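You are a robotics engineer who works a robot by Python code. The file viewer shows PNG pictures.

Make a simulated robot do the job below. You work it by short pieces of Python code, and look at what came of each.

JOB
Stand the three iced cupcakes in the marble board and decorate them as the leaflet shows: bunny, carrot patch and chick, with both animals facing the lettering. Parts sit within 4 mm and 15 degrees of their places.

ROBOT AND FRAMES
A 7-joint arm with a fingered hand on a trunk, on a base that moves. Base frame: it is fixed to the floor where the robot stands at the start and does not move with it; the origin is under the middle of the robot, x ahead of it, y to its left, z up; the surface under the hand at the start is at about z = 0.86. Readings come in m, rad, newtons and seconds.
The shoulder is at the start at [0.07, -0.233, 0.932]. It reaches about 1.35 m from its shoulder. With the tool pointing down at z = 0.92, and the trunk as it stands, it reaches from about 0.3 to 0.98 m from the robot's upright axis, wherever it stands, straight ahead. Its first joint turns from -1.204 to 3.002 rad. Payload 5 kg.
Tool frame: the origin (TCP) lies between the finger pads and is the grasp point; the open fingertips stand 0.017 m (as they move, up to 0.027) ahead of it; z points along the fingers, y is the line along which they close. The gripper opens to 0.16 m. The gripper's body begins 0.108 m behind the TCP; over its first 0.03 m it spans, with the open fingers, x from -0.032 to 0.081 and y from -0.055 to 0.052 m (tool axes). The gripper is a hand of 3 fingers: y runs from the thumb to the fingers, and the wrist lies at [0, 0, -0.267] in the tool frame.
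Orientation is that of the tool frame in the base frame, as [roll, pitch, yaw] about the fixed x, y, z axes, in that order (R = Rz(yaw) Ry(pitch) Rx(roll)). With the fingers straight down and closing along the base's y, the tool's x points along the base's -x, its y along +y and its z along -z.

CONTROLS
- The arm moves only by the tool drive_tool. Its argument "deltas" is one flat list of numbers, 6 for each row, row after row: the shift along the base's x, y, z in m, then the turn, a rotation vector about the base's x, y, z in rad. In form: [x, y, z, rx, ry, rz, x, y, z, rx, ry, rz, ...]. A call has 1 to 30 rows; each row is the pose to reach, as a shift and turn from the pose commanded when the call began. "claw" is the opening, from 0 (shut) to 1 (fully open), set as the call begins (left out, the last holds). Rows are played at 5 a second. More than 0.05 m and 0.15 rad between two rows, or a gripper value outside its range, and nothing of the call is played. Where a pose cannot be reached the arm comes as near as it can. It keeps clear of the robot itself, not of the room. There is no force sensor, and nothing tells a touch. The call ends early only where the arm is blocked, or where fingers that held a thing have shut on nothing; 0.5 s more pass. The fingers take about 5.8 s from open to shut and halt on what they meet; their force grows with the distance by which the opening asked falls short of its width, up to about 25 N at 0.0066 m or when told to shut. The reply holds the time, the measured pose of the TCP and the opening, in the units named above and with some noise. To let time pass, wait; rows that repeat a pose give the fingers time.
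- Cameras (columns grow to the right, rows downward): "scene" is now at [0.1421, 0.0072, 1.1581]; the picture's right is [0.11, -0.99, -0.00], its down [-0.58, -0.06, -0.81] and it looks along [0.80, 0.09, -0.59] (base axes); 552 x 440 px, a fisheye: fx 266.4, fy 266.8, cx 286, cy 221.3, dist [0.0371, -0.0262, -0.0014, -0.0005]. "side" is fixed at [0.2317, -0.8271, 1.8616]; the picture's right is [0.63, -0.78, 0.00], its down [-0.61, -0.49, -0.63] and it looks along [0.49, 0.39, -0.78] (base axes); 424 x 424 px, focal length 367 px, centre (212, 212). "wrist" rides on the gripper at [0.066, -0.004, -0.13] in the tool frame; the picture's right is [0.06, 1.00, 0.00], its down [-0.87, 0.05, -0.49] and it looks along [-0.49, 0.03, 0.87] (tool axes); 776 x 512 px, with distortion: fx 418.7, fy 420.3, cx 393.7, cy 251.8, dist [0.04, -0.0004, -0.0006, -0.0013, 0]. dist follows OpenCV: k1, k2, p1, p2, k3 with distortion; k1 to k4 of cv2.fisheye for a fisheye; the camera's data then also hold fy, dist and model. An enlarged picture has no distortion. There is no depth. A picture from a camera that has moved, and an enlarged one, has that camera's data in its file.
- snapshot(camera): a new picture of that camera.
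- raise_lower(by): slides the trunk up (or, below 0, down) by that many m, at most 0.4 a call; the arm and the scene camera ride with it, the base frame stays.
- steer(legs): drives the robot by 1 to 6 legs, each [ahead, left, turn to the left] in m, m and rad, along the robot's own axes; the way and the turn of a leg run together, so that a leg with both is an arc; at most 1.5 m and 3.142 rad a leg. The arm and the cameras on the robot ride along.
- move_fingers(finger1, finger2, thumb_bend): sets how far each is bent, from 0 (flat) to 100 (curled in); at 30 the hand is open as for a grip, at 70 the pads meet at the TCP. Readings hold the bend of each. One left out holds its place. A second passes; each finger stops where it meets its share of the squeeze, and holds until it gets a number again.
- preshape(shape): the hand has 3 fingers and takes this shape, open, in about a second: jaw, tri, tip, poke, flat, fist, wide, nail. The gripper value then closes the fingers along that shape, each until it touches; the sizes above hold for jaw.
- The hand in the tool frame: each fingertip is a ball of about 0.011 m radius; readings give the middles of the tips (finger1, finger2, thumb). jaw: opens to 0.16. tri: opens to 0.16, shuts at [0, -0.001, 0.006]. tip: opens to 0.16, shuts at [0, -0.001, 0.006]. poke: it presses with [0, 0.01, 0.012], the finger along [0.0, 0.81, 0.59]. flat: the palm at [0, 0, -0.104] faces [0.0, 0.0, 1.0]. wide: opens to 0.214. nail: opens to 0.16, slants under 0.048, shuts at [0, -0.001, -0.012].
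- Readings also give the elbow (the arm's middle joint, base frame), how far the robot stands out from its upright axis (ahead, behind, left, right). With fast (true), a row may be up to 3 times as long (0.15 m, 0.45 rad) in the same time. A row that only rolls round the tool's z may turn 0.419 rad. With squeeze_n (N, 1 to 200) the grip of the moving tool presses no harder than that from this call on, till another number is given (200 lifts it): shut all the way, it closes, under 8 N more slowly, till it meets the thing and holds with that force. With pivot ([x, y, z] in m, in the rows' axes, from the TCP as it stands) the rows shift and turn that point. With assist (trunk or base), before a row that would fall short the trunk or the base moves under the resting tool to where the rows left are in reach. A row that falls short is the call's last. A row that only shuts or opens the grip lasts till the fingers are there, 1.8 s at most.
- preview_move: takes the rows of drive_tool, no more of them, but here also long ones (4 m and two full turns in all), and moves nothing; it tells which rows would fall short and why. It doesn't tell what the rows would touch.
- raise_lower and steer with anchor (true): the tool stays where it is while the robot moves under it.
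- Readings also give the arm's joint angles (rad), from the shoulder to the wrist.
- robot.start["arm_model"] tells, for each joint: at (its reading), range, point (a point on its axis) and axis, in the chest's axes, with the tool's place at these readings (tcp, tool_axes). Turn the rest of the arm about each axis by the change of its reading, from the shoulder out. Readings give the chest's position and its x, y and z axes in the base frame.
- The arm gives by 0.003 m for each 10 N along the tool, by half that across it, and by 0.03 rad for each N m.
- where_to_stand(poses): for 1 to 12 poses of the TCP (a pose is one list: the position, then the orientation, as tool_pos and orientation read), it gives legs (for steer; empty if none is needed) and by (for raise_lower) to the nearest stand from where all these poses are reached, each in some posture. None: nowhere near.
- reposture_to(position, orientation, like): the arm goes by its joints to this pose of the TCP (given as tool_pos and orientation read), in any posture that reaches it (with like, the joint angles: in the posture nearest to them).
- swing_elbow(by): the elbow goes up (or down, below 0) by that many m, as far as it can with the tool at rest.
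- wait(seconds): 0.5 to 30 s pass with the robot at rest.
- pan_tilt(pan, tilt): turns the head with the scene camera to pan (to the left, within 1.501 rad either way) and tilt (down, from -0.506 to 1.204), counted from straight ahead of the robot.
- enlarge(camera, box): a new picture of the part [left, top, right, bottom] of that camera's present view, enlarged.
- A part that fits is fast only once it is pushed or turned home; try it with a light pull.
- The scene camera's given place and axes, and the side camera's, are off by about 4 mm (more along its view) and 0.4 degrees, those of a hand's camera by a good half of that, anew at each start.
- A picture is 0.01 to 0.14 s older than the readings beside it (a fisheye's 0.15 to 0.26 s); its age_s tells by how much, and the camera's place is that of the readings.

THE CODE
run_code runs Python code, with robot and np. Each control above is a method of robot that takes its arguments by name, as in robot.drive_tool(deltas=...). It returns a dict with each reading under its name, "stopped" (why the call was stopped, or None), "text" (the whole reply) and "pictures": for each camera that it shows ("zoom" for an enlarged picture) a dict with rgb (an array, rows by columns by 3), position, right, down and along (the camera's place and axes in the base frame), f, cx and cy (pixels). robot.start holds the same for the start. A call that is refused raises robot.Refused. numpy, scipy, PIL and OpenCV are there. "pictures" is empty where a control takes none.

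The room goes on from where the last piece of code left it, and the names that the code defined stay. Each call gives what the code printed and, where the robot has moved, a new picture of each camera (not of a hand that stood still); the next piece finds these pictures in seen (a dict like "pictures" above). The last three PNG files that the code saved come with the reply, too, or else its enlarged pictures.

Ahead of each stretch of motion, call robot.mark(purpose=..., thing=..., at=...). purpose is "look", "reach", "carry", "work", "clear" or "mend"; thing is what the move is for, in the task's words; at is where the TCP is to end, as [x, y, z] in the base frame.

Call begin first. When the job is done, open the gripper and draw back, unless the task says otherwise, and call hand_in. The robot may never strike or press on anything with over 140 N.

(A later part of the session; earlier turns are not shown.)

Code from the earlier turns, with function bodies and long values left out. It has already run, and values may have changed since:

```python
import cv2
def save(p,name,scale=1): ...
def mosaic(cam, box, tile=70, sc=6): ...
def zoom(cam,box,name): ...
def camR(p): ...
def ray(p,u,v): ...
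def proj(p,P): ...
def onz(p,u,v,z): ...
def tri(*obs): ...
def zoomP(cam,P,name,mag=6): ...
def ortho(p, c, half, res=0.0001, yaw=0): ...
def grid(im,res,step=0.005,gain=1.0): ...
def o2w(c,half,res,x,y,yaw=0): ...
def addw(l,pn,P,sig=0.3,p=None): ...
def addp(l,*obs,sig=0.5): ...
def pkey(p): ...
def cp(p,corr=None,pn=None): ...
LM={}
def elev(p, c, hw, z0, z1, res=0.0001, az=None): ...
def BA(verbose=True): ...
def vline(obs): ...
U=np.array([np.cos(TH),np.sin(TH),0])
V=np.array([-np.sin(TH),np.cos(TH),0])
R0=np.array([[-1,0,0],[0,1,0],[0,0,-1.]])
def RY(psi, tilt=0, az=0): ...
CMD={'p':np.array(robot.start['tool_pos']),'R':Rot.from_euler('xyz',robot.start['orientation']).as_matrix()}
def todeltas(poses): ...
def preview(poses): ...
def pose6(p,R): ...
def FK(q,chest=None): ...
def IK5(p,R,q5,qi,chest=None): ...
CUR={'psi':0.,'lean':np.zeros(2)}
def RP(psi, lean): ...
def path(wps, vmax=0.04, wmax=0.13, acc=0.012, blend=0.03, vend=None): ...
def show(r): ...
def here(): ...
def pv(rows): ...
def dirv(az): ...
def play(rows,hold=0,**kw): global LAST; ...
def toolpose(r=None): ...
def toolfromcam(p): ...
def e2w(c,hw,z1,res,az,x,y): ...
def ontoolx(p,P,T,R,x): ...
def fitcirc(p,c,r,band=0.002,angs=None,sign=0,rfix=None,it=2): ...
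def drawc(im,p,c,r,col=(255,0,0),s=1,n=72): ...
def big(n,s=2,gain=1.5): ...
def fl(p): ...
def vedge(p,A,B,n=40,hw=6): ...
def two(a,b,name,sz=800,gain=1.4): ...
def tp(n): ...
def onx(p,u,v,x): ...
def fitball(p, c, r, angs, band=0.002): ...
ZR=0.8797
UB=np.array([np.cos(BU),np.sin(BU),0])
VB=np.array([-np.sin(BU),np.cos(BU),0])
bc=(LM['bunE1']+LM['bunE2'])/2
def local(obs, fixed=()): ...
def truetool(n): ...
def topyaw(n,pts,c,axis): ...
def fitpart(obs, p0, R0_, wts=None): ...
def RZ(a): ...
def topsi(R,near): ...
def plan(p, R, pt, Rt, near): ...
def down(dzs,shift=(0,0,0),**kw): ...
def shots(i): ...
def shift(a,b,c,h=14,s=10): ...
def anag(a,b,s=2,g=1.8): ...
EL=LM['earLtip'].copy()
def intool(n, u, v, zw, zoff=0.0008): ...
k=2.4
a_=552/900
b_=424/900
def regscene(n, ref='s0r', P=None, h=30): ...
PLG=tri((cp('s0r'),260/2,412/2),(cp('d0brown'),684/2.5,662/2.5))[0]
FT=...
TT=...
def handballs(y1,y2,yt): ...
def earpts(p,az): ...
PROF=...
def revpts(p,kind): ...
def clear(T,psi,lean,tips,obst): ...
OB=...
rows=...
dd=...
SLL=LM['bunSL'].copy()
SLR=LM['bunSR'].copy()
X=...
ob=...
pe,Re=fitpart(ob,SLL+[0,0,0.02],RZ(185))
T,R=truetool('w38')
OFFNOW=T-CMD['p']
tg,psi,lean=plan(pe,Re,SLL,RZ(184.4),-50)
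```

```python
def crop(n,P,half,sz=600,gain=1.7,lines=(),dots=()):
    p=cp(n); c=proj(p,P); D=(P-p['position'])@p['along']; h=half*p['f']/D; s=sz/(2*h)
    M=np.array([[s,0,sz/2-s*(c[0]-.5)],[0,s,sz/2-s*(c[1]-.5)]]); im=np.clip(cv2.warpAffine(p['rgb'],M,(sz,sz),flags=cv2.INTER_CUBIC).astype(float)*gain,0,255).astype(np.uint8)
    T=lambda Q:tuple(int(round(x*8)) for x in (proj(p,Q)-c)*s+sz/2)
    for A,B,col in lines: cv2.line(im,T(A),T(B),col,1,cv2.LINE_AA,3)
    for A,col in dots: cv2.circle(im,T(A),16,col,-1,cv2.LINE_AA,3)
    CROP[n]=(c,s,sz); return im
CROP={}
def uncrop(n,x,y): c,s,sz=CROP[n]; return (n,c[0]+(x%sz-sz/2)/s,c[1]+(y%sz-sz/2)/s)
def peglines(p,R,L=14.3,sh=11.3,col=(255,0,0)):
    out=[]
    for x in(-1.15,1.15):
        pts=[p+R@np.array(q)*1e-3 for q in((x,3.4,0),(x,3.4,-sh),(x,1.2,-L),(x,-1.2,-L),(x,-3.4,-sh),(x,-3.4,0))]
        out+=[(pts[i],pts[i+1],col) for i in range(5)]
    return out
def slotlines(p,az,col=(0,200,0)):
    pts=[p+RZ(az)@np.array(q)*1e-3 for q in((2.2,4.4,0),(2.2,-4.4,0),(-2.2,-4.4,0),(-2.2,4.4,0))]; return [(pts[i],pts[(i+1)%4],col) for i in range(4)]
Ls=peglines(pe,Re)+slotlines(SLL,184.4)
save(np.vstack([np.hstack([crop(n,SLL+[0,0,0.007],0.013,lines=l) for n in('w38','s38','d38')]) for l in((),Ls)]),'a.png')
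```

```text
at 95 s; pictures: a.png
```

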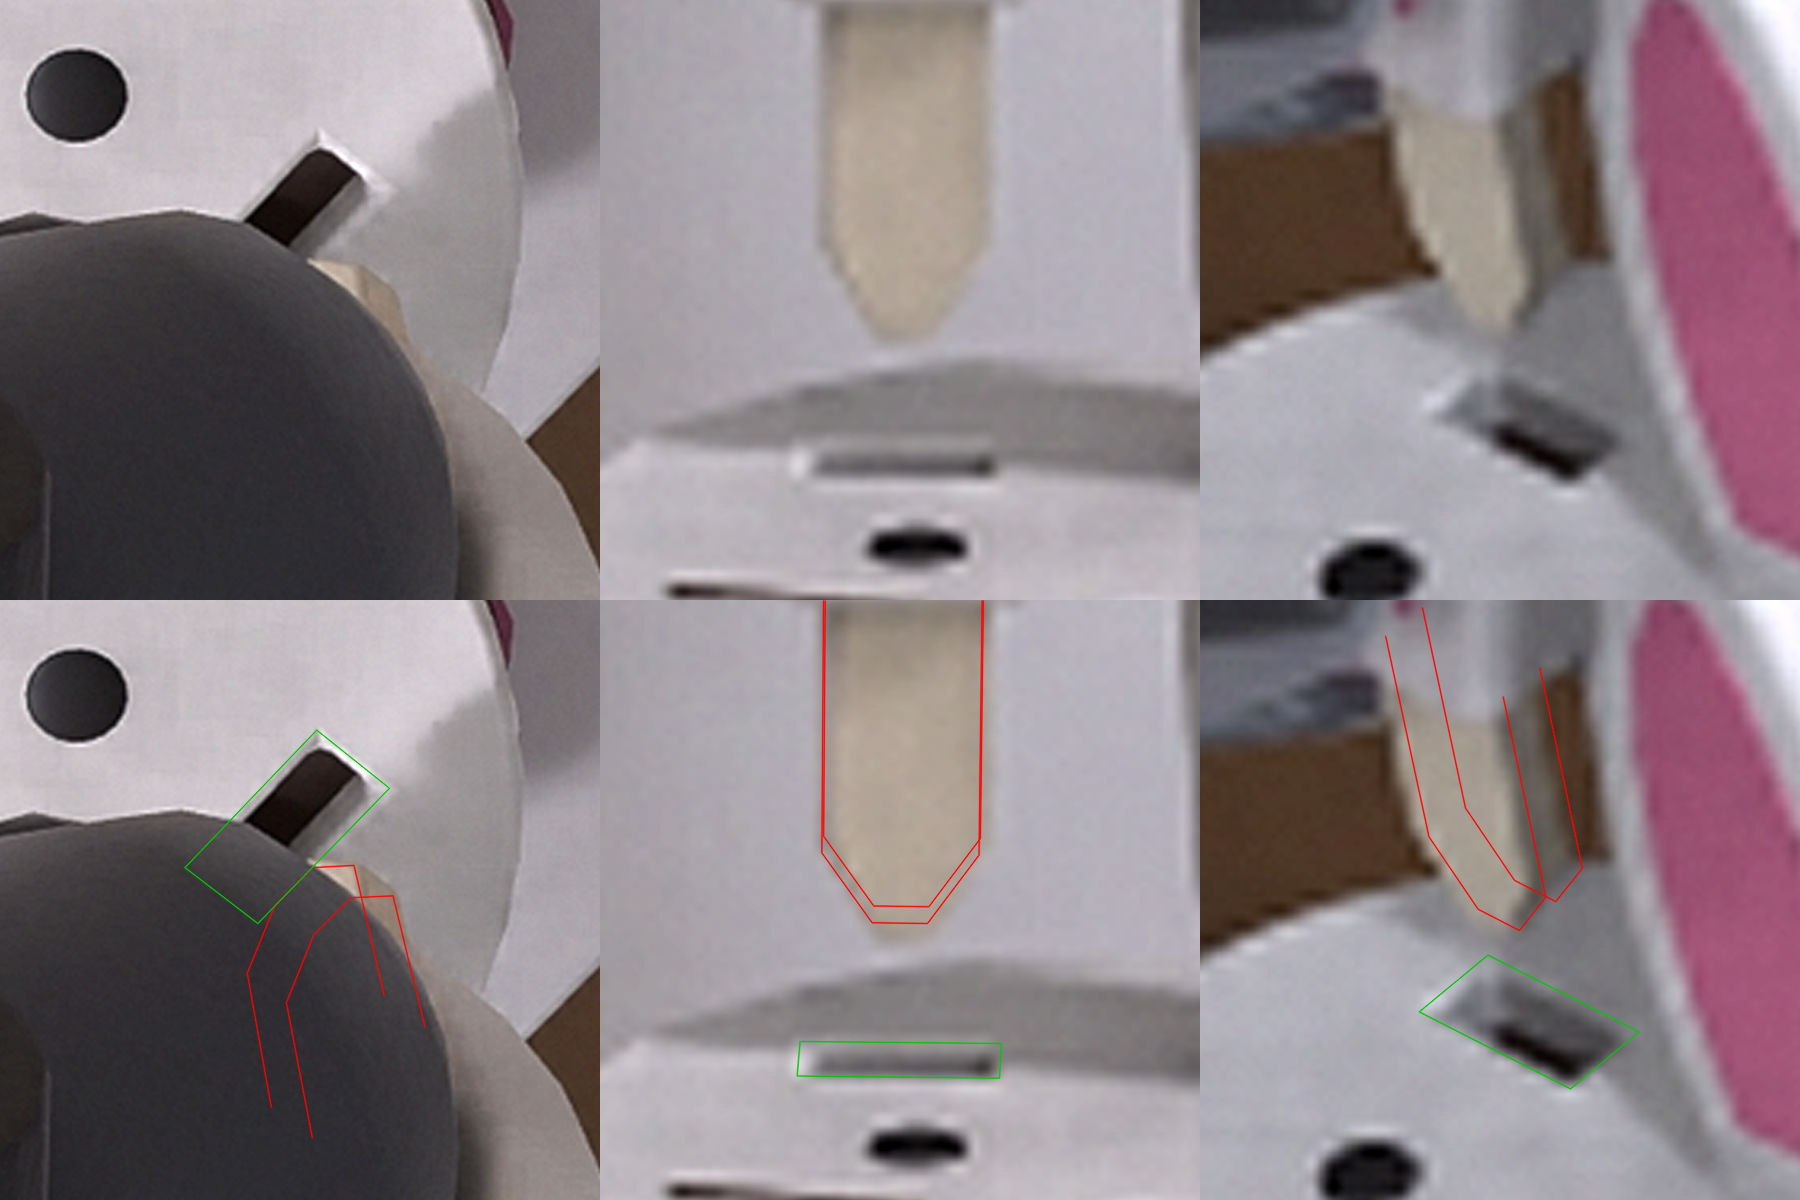

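```python
def tric(*a): return tri(*[(cp(n),u,v) for n,u,v in [uncrop(*x) for x in a]])
for nm,a in dict(shL=[('w38',361,265),('s38',821,243),('d38',1410,243)],shLws=[('w38',361,265),('s38',821,243)],tipL=[('w38',306,260),('s38',878,343),('d38',1467,314)],shR=[('s38',992,243),('d38',1528,297)],tipR=[('s38',932,343),('d38',1503,333)],eye=[('w38',77,96),('s38',917,548),('d38',1370,577)]).items():
    X_,e=tric(*a); print(nm,RZ(4.4).T@(X_-SLL)*1000,e)
print(RZ(4.4).T@(LM['bunE1']-SLL)*1000)
```

```text
shL [-0.6207  3.6266  9.4971] [0.5, 0.3, 0.5]
shLws [-0.0863  3.5587  9.4275] [0.1, 0.1]
tipL [-0.6998  1.213   5.6968] [0.1, 0.4, 0.4]
shR [-1.605  -3.909  10.1678] [0.1, 0.1]
tipR [-1.0468 -1.1302  5.8724] [0.5, 0.5]
eye [-11.3323  -1.0948   0.0741] [0.0, 0.1, 0.0]
[-11.4777  -1.0554   0.2828]
at 95 s; pictures: none, as the robot has not moved
```

```python
Re2=RP(0,[0.9,0])@R0.T@RZ(184.1); pe2=SLL+np.array([0.00055,0.00005,0.0058])+Re2@[0,0,0.0145]
tg,psi,lean=plan(pe2,Re2,SLL,RZ(184.4),-50); print(tg-CMD['p'],psi,lean)
play([np.r_[tg+[0,0,h*1e-3],psi,lean] for h in(19,17.2,15.8,14.5,12.5,10)])
zoom('wrist',[300,150,490,310],'w39')
zoomP('scene',SLL+[0,0,0.015],'s39',12); zoomP('side',SLL+[0,0,0.025],'d39',14)
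save(np.hstack([crop(n,SLL+[0,0,0.015],0.04) for n in('w39','s39','d39')]),'a.png')
```

```text
[-0.0012 -0.0001 -0.0204] -46.384653078070414 [-7.8223 -1.441 ]
t 97.1 stopped None pos [0.8434, 0.0825, 0.9493] err mm [-1.1  1.8  3.2] rot deg [ 0.05  0.27 -0.22] w 0.0485
  tips [[0.0151, 0.0545, 0.0056], [-0.0146, 0.0135, 0.0032], [0.0002, -0.0071, 0.0023]] bend [48.0, 69.0, 72.0] q [2.365, 0.073, -2.115, 1.361, -1.211, 0.747, 2.063] elbow [0.4762, -0.2406, 1.3178] chest [0.0042, -0.0021, 0.9309]
  !! joints allow a turn about the tool's z of [1.047, -5.411]
at 97 s; pictures: scene, wrist, side, a.png
```

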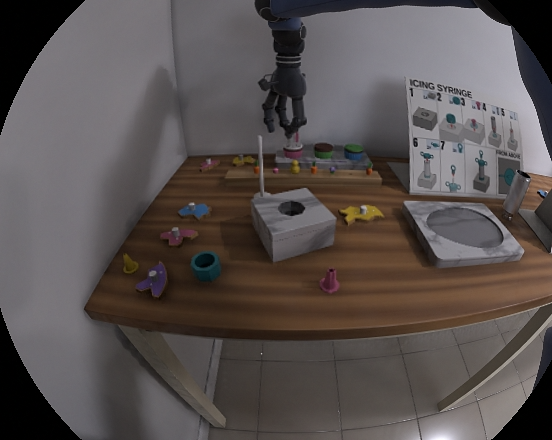

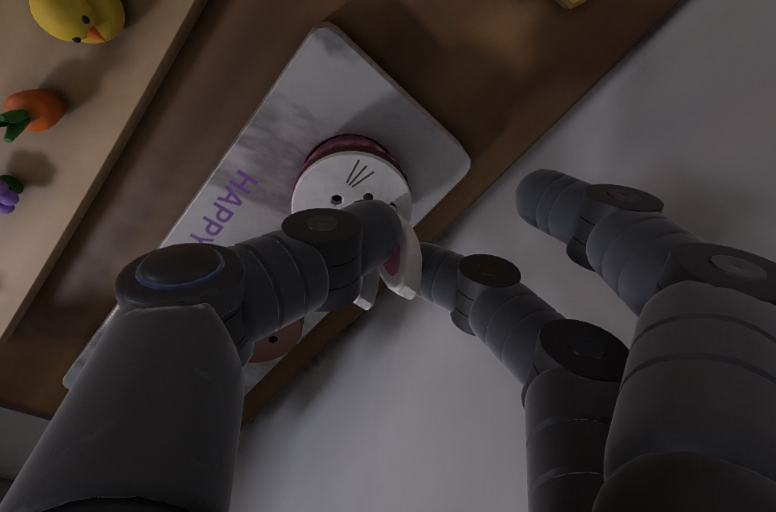

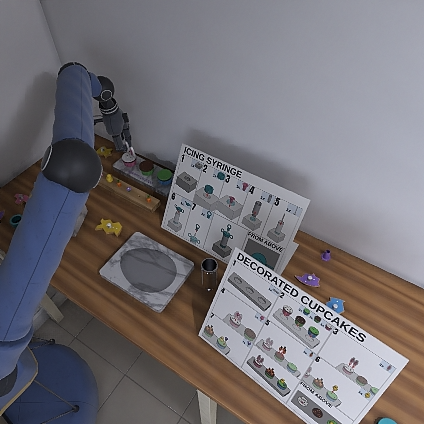

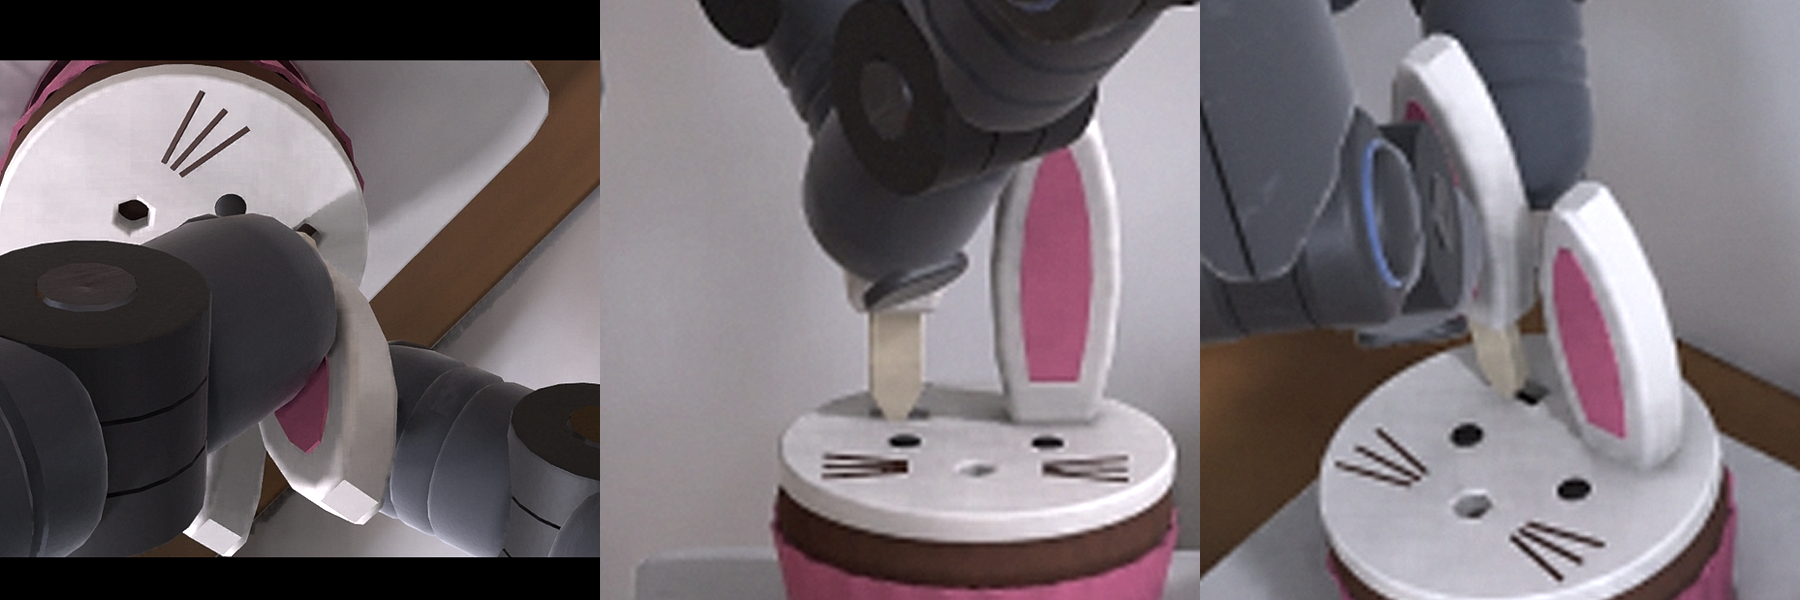

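```python
save(np.hstack([crop(n,SLL+[0,0,0.004],0.013) for n in('w39','s39','d39')]),'b.png')
robot.mark(purpose='mend',thing='second bunny ear',at=fl(tg))
down((-2.5,-4.8,-5.8))
zoom('wrist',[300,150,490,310],'w40')
zoomP('scene',SLL+[0,0,0.015],'s40',12); zoomP('side',SLL+[0,0,0.025],'d40',14)
save(big('w40',2.4,1.6),'c.png')
save(np.hstack([crop(n,SLL+[0,0,0.004],0.013) for n in('w40','s40','d40')]),'a.png')
```

```text
t 98.2 stopped None pos [0.8444, 0.0814, 0.9516] err mm [-0.1  0.7 -0.3] rot deg [ 0.05  0.43 -0.23] w 0.0485
  tips [[0.0151, 0.0545, 0.0056], [-0.0146, 0.0135, 0.0032], [-0.0006, -0.0072, 0.003]] bend [48.0, 69.0, 72.0] q [2.367, 0.072, -2.115, 1.356, -1.216, 0.752, 2.058] elbow [0.4788, -0.2417, 1.3212] chest [0.0045, -0.0021, 0.9308]
  !! joints allow a turn about the tool's z of [1.047, -5.411]
at 98 s; pictures: scene, wrist, side, b.png, c.png, a.png
```

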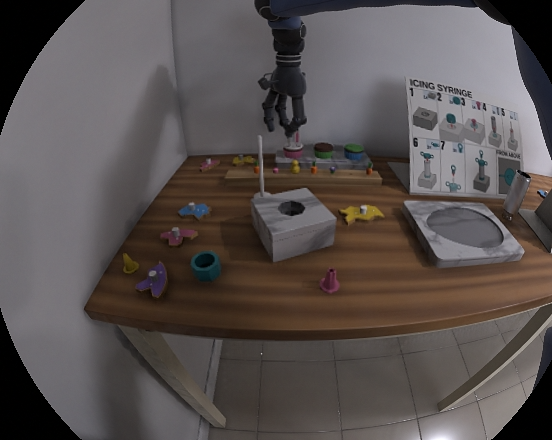

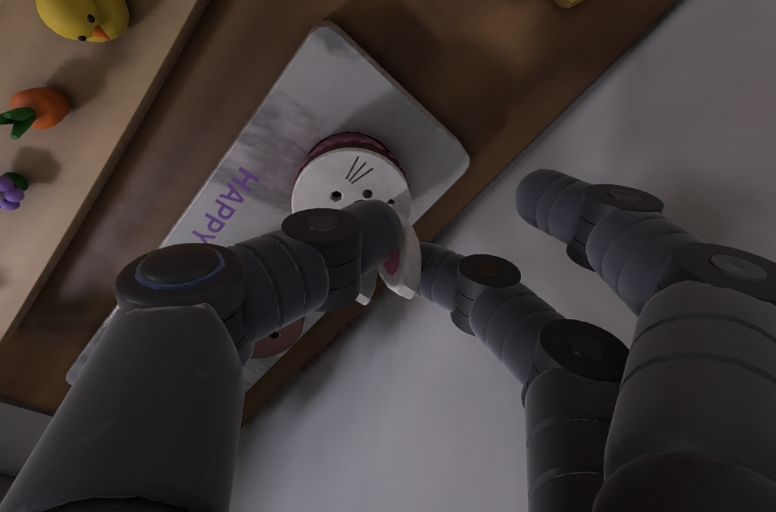

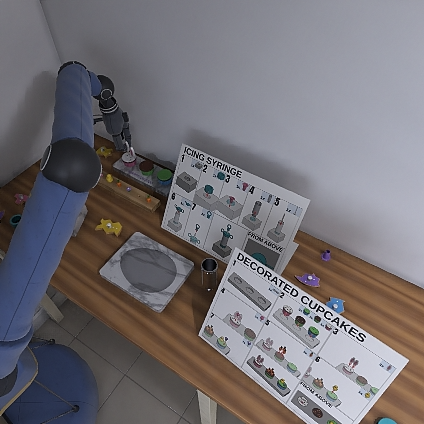

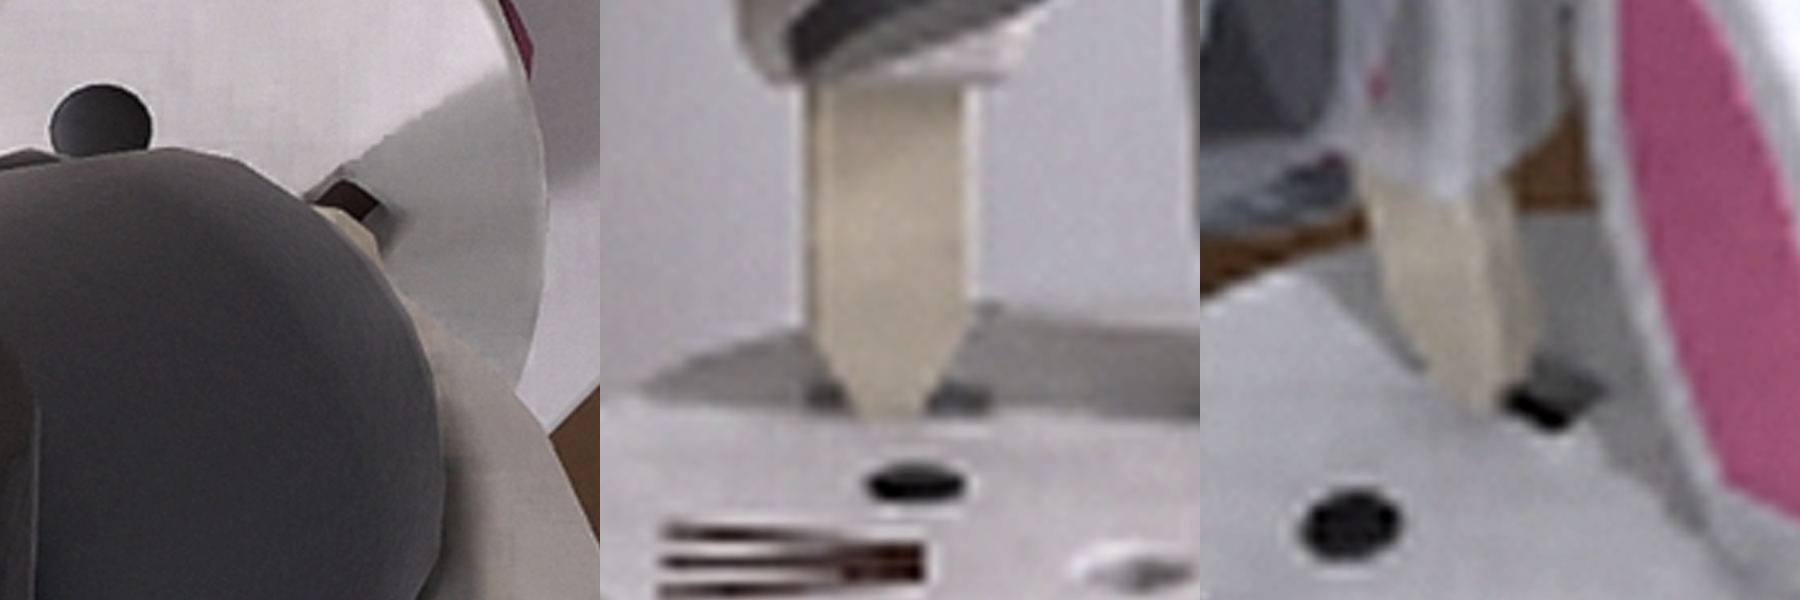

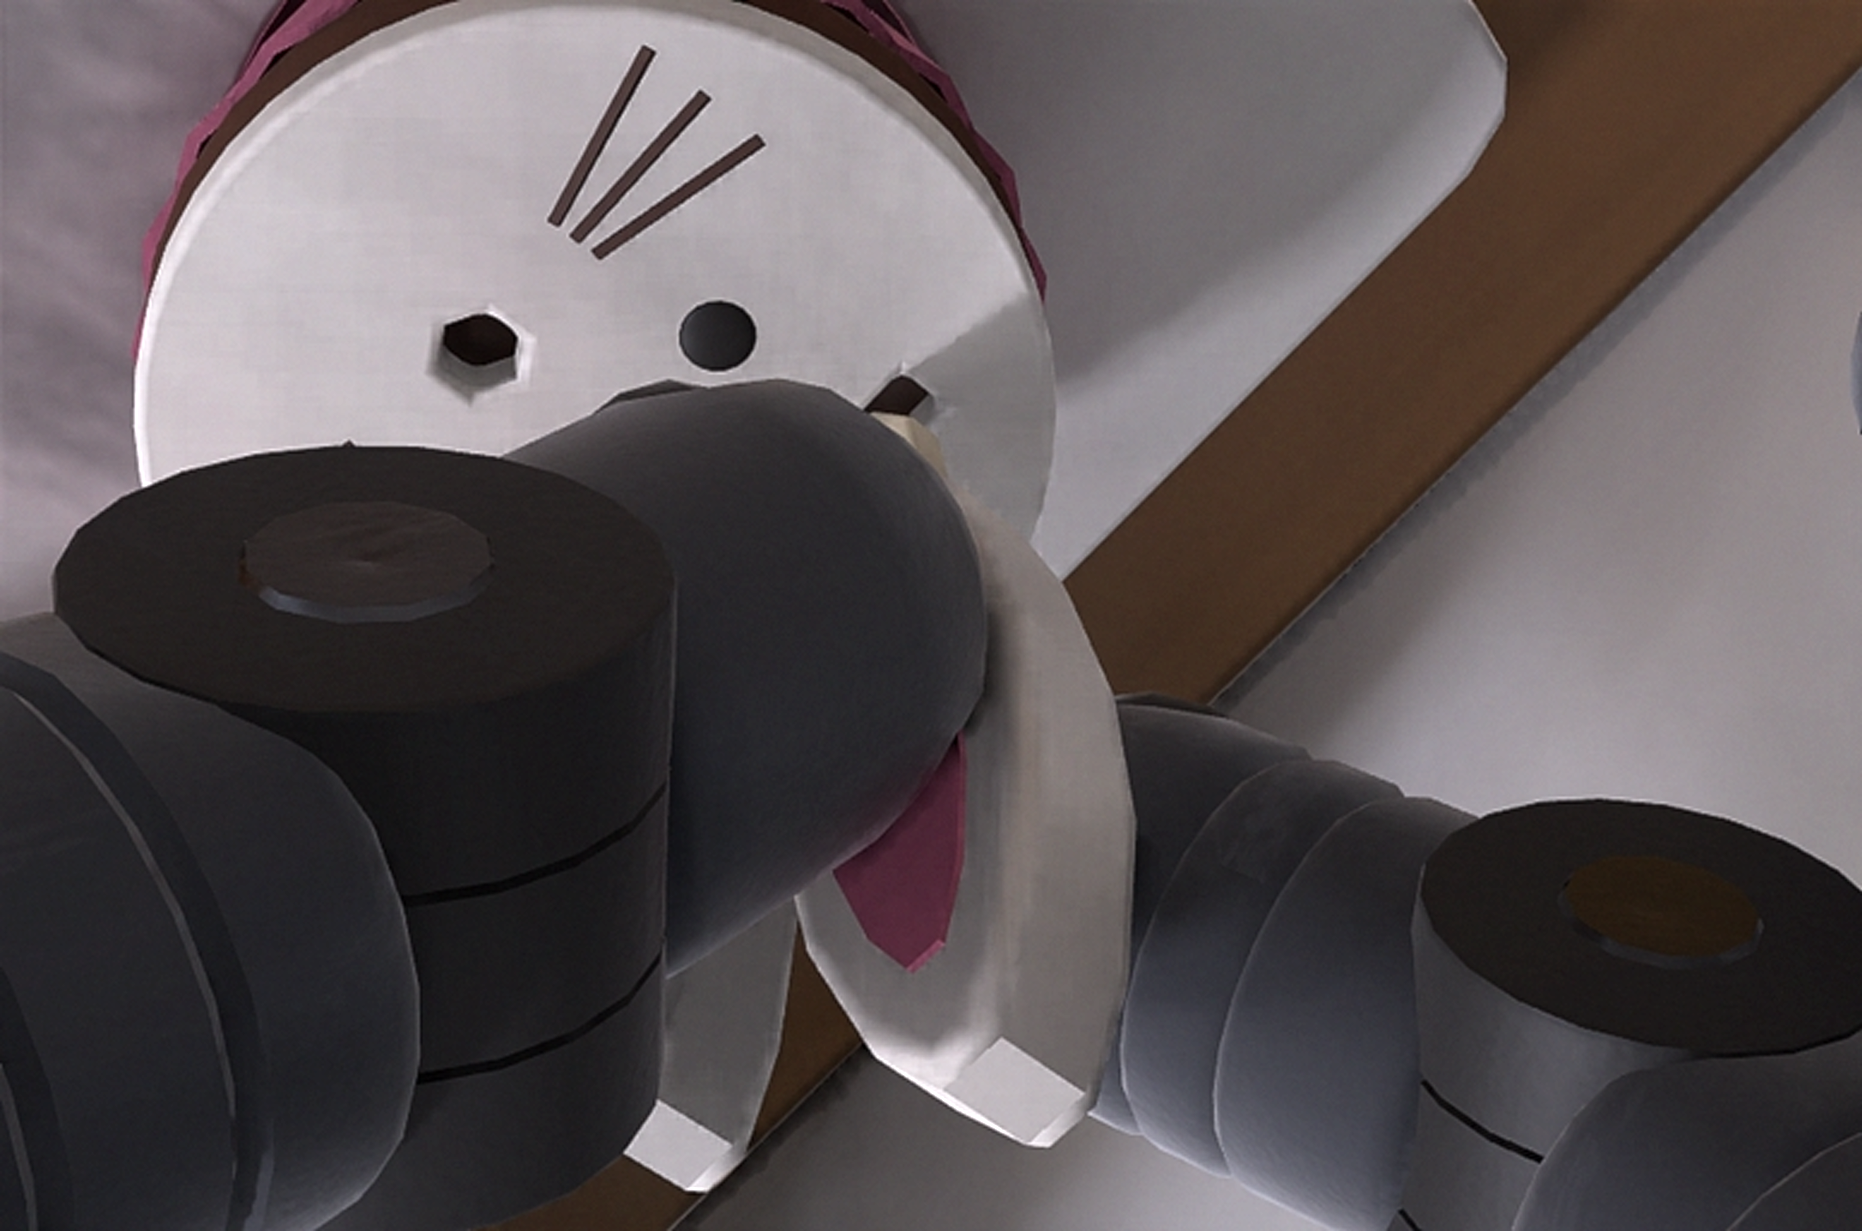

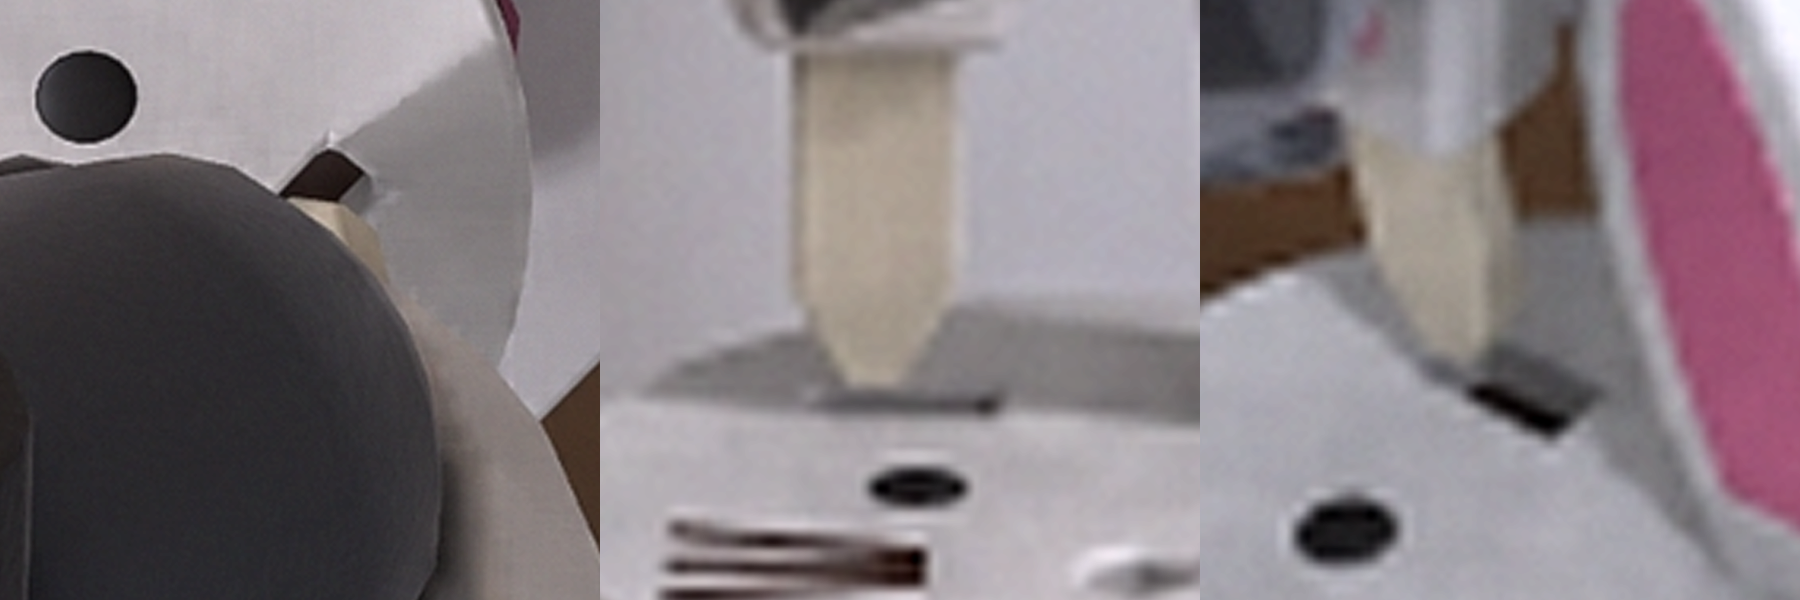

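```python
dd=onz(cp('d40'),*uncrop('d40',1346,531)[1:],LM['bunE1'][2])-LM['bunE1']; print('cake moved',dd*1000)
for l in('bunE1','bunE2','bunN','bunSL','bunSR','bunSLe'): LM[l]=LM[l]+dd
SLL=LM['bunSL'].copy();SLR=LM['bunSR'].copy()
X=local([('bunE1',*uncrop('w40',86,97)),('bunN','w40',480/k,353/k),('bunE1',*uncrop('s40',918,486))],fixed=('bunE1','bunN'))
for nm,a in dict(shL=[('w40',344,203),('s40',802,292),('d40',1385,272)],shLws=[('w40',344,203),('s40',802,292)],tipL=[('w40',290,198),('s40',848,386),('d40',1437,350)],shR=[('s40',955,294),('d40',1493,325)],tipR=[('s40',905,386),('d40',1470,368)],shLb=[('w40',378,233),('s40',793,280)]).items():
    X_,e=tric(*a); print(nm,RZ(4.4).T@(X_-SLL)*1000,e)
for nm,xy in dict(front=(331,133),back=(403,190)).items(): print(nm,RZ(4.4).T@(onz(cp('w40'),*uncrop('w40',*xy)[1:],SLL[2])-SLL)*1000)
print(truetool('w40')[0]-CMD['p'])
```

```text
cake moved [-0.5442 -0.1259  0.    ]
res mm [0.06 0.08 0.01]
shL [-1.8618  4.0832  5.4532] [0.2, 0.2, 0.1]
shLws [-1.7172  4.0424  5.3779] [0.2, 0.2]
tipL [-2.0723  1.8795  1.7359] [0.5, 0.5, 0.3]
shR [-2.0326 -2.3064  5.5123] [0.1, 0.1]
tipR [-1.9294 -0.0527  1.585 ] [0.3, 0.3]
shLb [0.3212 4.2147 5.3233] [0.5, 0.5]
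front [-2.0907  4.3323  0.    ]
back [2.2422 4.3343 0.    ]
[ 0.      0.0011 -0.    ]
at 98 s; pictures: none, as the robot has not moved
```

```python
down((0.2,1.0,1.8),shift=0.0008*UB-0.0008*VB)
def near(i,P,half=0.013,h=0.004,name='a.png'):
    zoom('wrist',[300,150,490,310],'w%s'%i); zoomP('scene',P+[0,0,0.015],'s%s'%i,12); zoomP('side',P+[0,0,0.02],'d%s'%i,14)
    save(np.vstack([np.hstack([crop(c+str(i),P+[0,0,hh],hf) for c in'wsd']) for hf,hh in((0.04,0.015),(half,h))]),name)
near(41,SLL)
```

```text
t 99.1 stopped None pos [0.8462, 0.081, 0.9508] err mm [0.9 1.  0.7] rot deg [ 0.05  0.43 -0.23] w 0.0485
  tips [[0.0151, 0.0545, 0.0056], [-0.0146, 0.0135, 0.0032], [-0.0006, -0.0072, 0.003]] bend [48.0, 69.0, 72.0] q [2.365, 0.073, -2.117, 1.356, -1.215, 0.75, 2.058] elbow [0.4774, -0.2437, 1.3165] chest [0.0045, -0.0021, 0.9309]
  !! joints allow a turn about the tool's z of [1.047, -5.411]
at 99 s; pictures: scene, wrist, side, a.png
```

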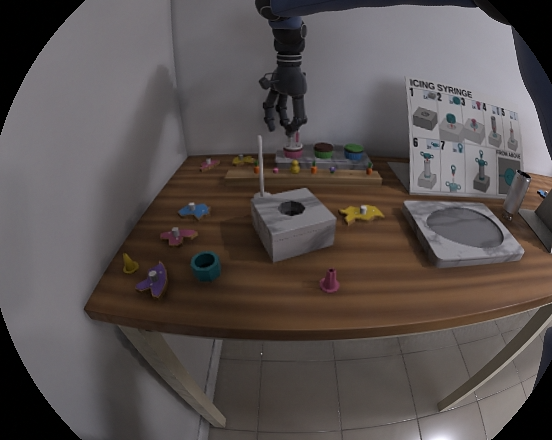

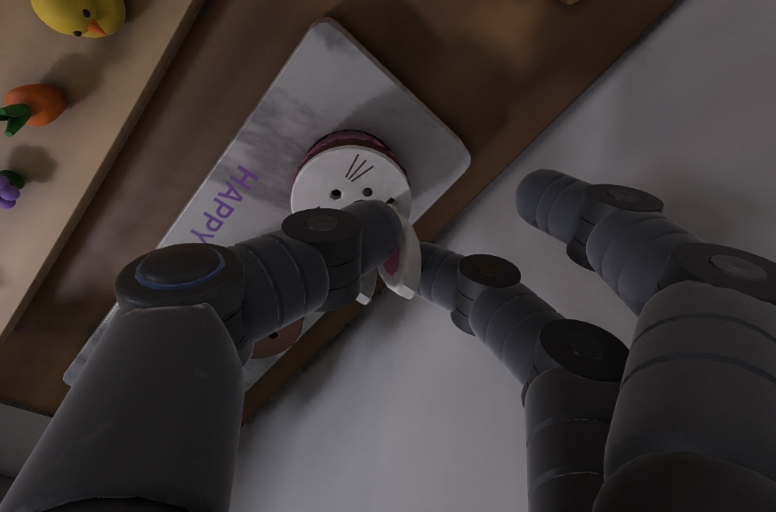

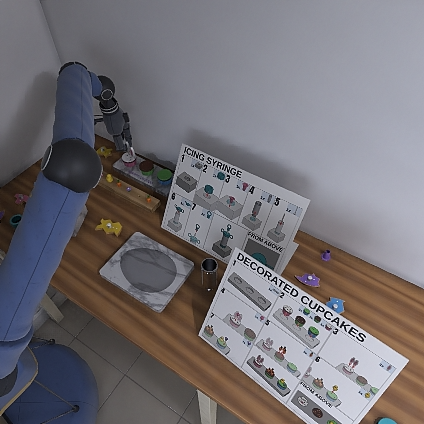

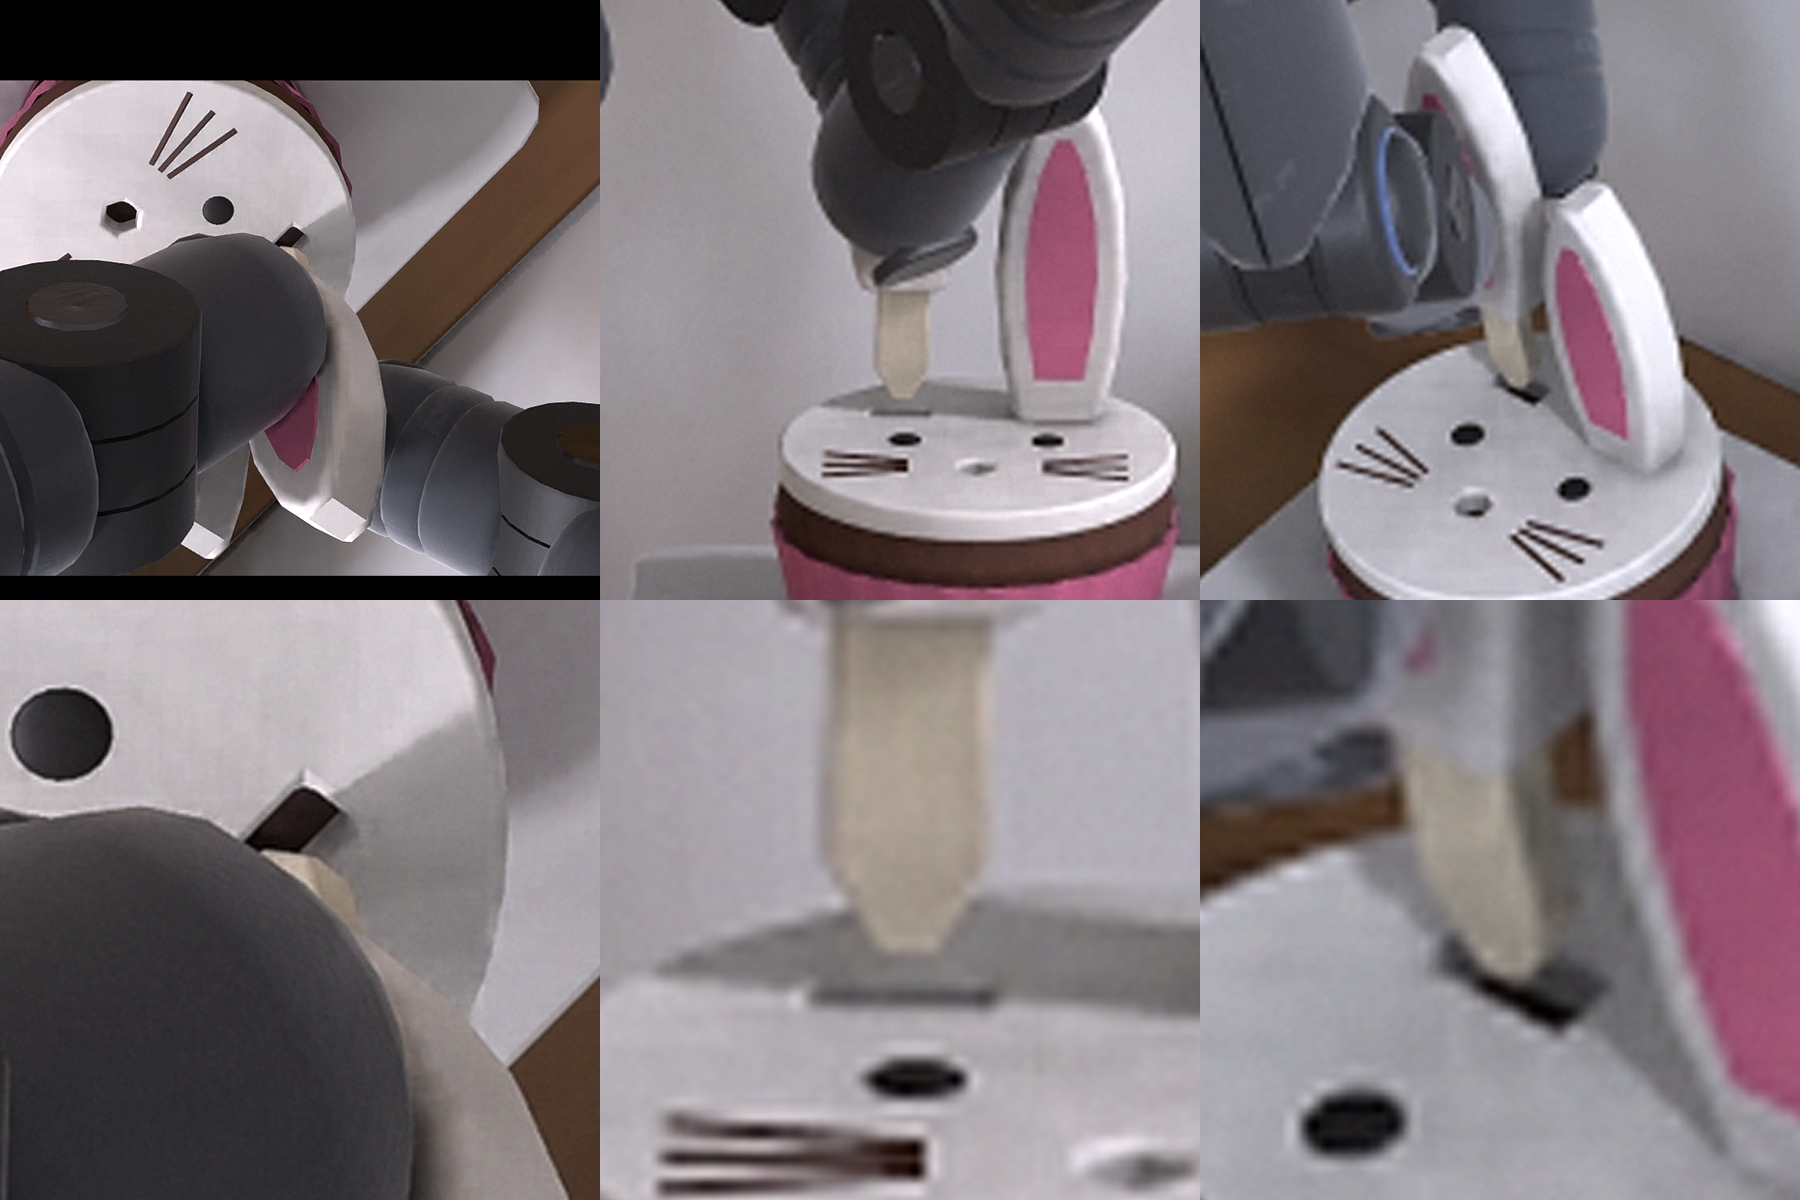

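```python
print(CMD['p'],CUR,SLL,SLR)
near(42,SLL)
```

```text
[0.8453 0.08   0.9501] {'psi': np.float64(-46.384653078070414), 'lean': array([-7.8223, -1.441 ])} [0.8543 0.0779 0.91  ] [0.8557 0.0569 0.91  ]
at 99 s; pictures: a.png
```

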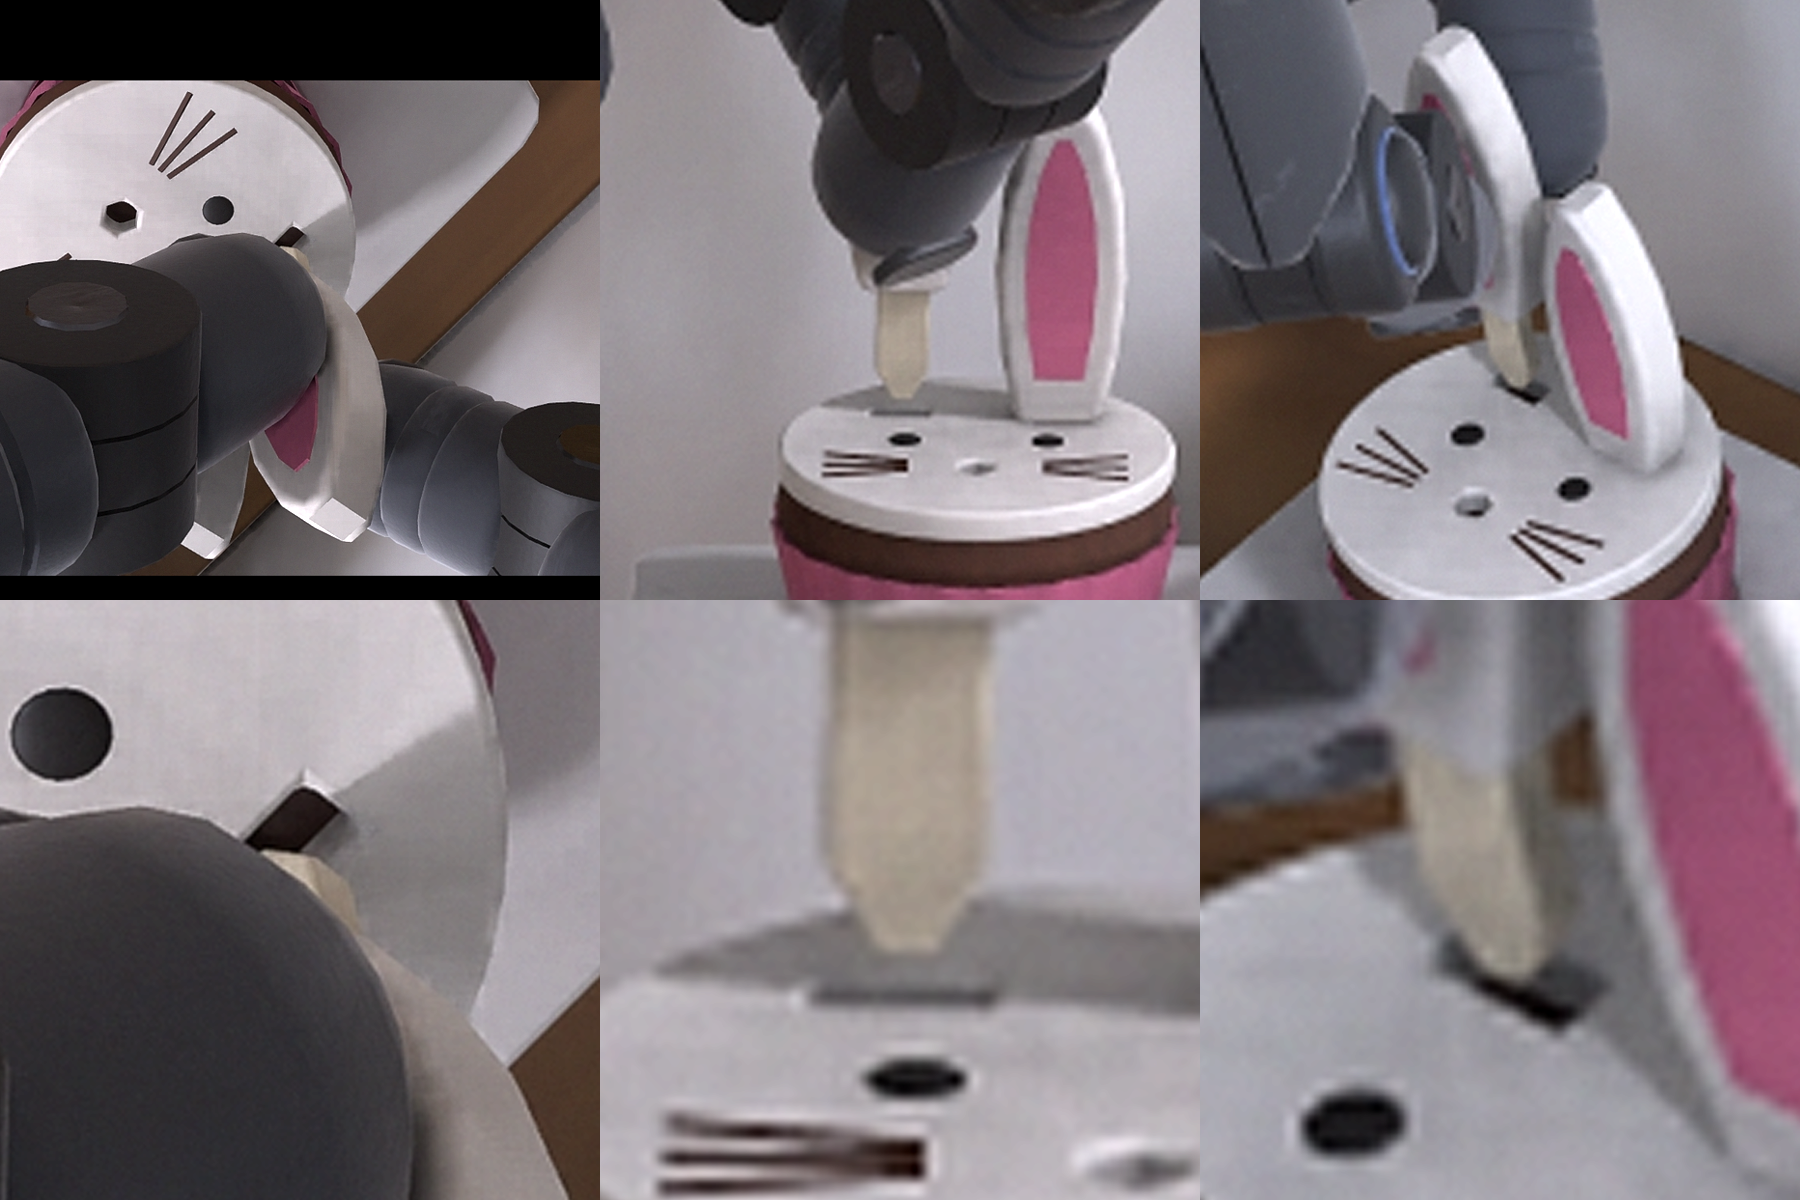

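```python
e=tric(('w42',61,734),('s42',915,1078),('d42',1354,1123)); print(e)
def f(x): 
    x=x[0] if isinstance(x,tuple) else x
    return x
c1=f(tric(('w42',349,810),('s42',810,985)))
t1=f(tric(('w42',262,851),('s42',878,952)))
sh=f(tric(('w42',316,855),('s42',832,865)))
for n,p in (('corner',c1),('tip',t1),('sh',sh)): print(n,np.round([(p-SLL)@UB*1e3,(p-SLL)@VB*1e3,(p[2]-SLL[2])*1e3],2))
for xy in ((305,768),(349,810),(303,787),(338,812)):
    n,u,v=uncrop('w42',*xy); p=onz(cp(n),u,v,f(e)[2]); print(xy,np.round([(p-SLL)@UB*1e3,(p-SLL)@VB*1e3],2))
```

```text
(array([0.8425, 0.0756, 0.9105]), [0.4, 0.5, 0.2])
corner [0.28 3.67 0.23]
tip [-2.4   0.62  2.66]
sh [-1.89  2.84  6.19]
(305, 768) [-2.65  3.8 ]
(349, 810) [0.21 3.52]
(303, 787) [-2.1   3.07]
(338, 812) [-0.1   3.14]
at 99 s; pictures: none, as the robot has not moved
```

```python
t2=tric(('d42',1522,978),('s42',906,952)); p=t2[0]; print(t2[1],np.round([(p-SLL)@UB*1e3,(p-SLL)@VB*1e3,(p[2]-SLL[2])*1e3],2))
robot.mark(purpose='carry',thing='bunny ear',at=fl(CMD['p']-[0,0,0.0175]))
down((2,3.6,4.2))
near(43,SLL)
```

```text
[0.8, 0.8] [-0.64 -0.76  1.31]
t 100.1 stopped None pos [0.8439, 0.0814, 0.9481] err mm [-1.4  1.4  2.2] rot deg [ 0.05  0.43 -0.23] w 0.0485
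  tips [[0.0151, 0.0545, 0.0056], [-0.0146, 0.0135, 0.0032], [-0.0006, -0.0072, 0.003]] bend [48.0, 69.0, 72.0] q [2.361, 0.075, -2.114, 1.363, -1.215, 0.744, 2.063] elbow [0.4773, -0.2434, 1.3189] chest [0.0045, -0.0021, 0.9309]
  !! joints allow a turn about the tool's z of [1.047, -5.411]
at 100 s; pictures: scene, wrist, side, a.png
```

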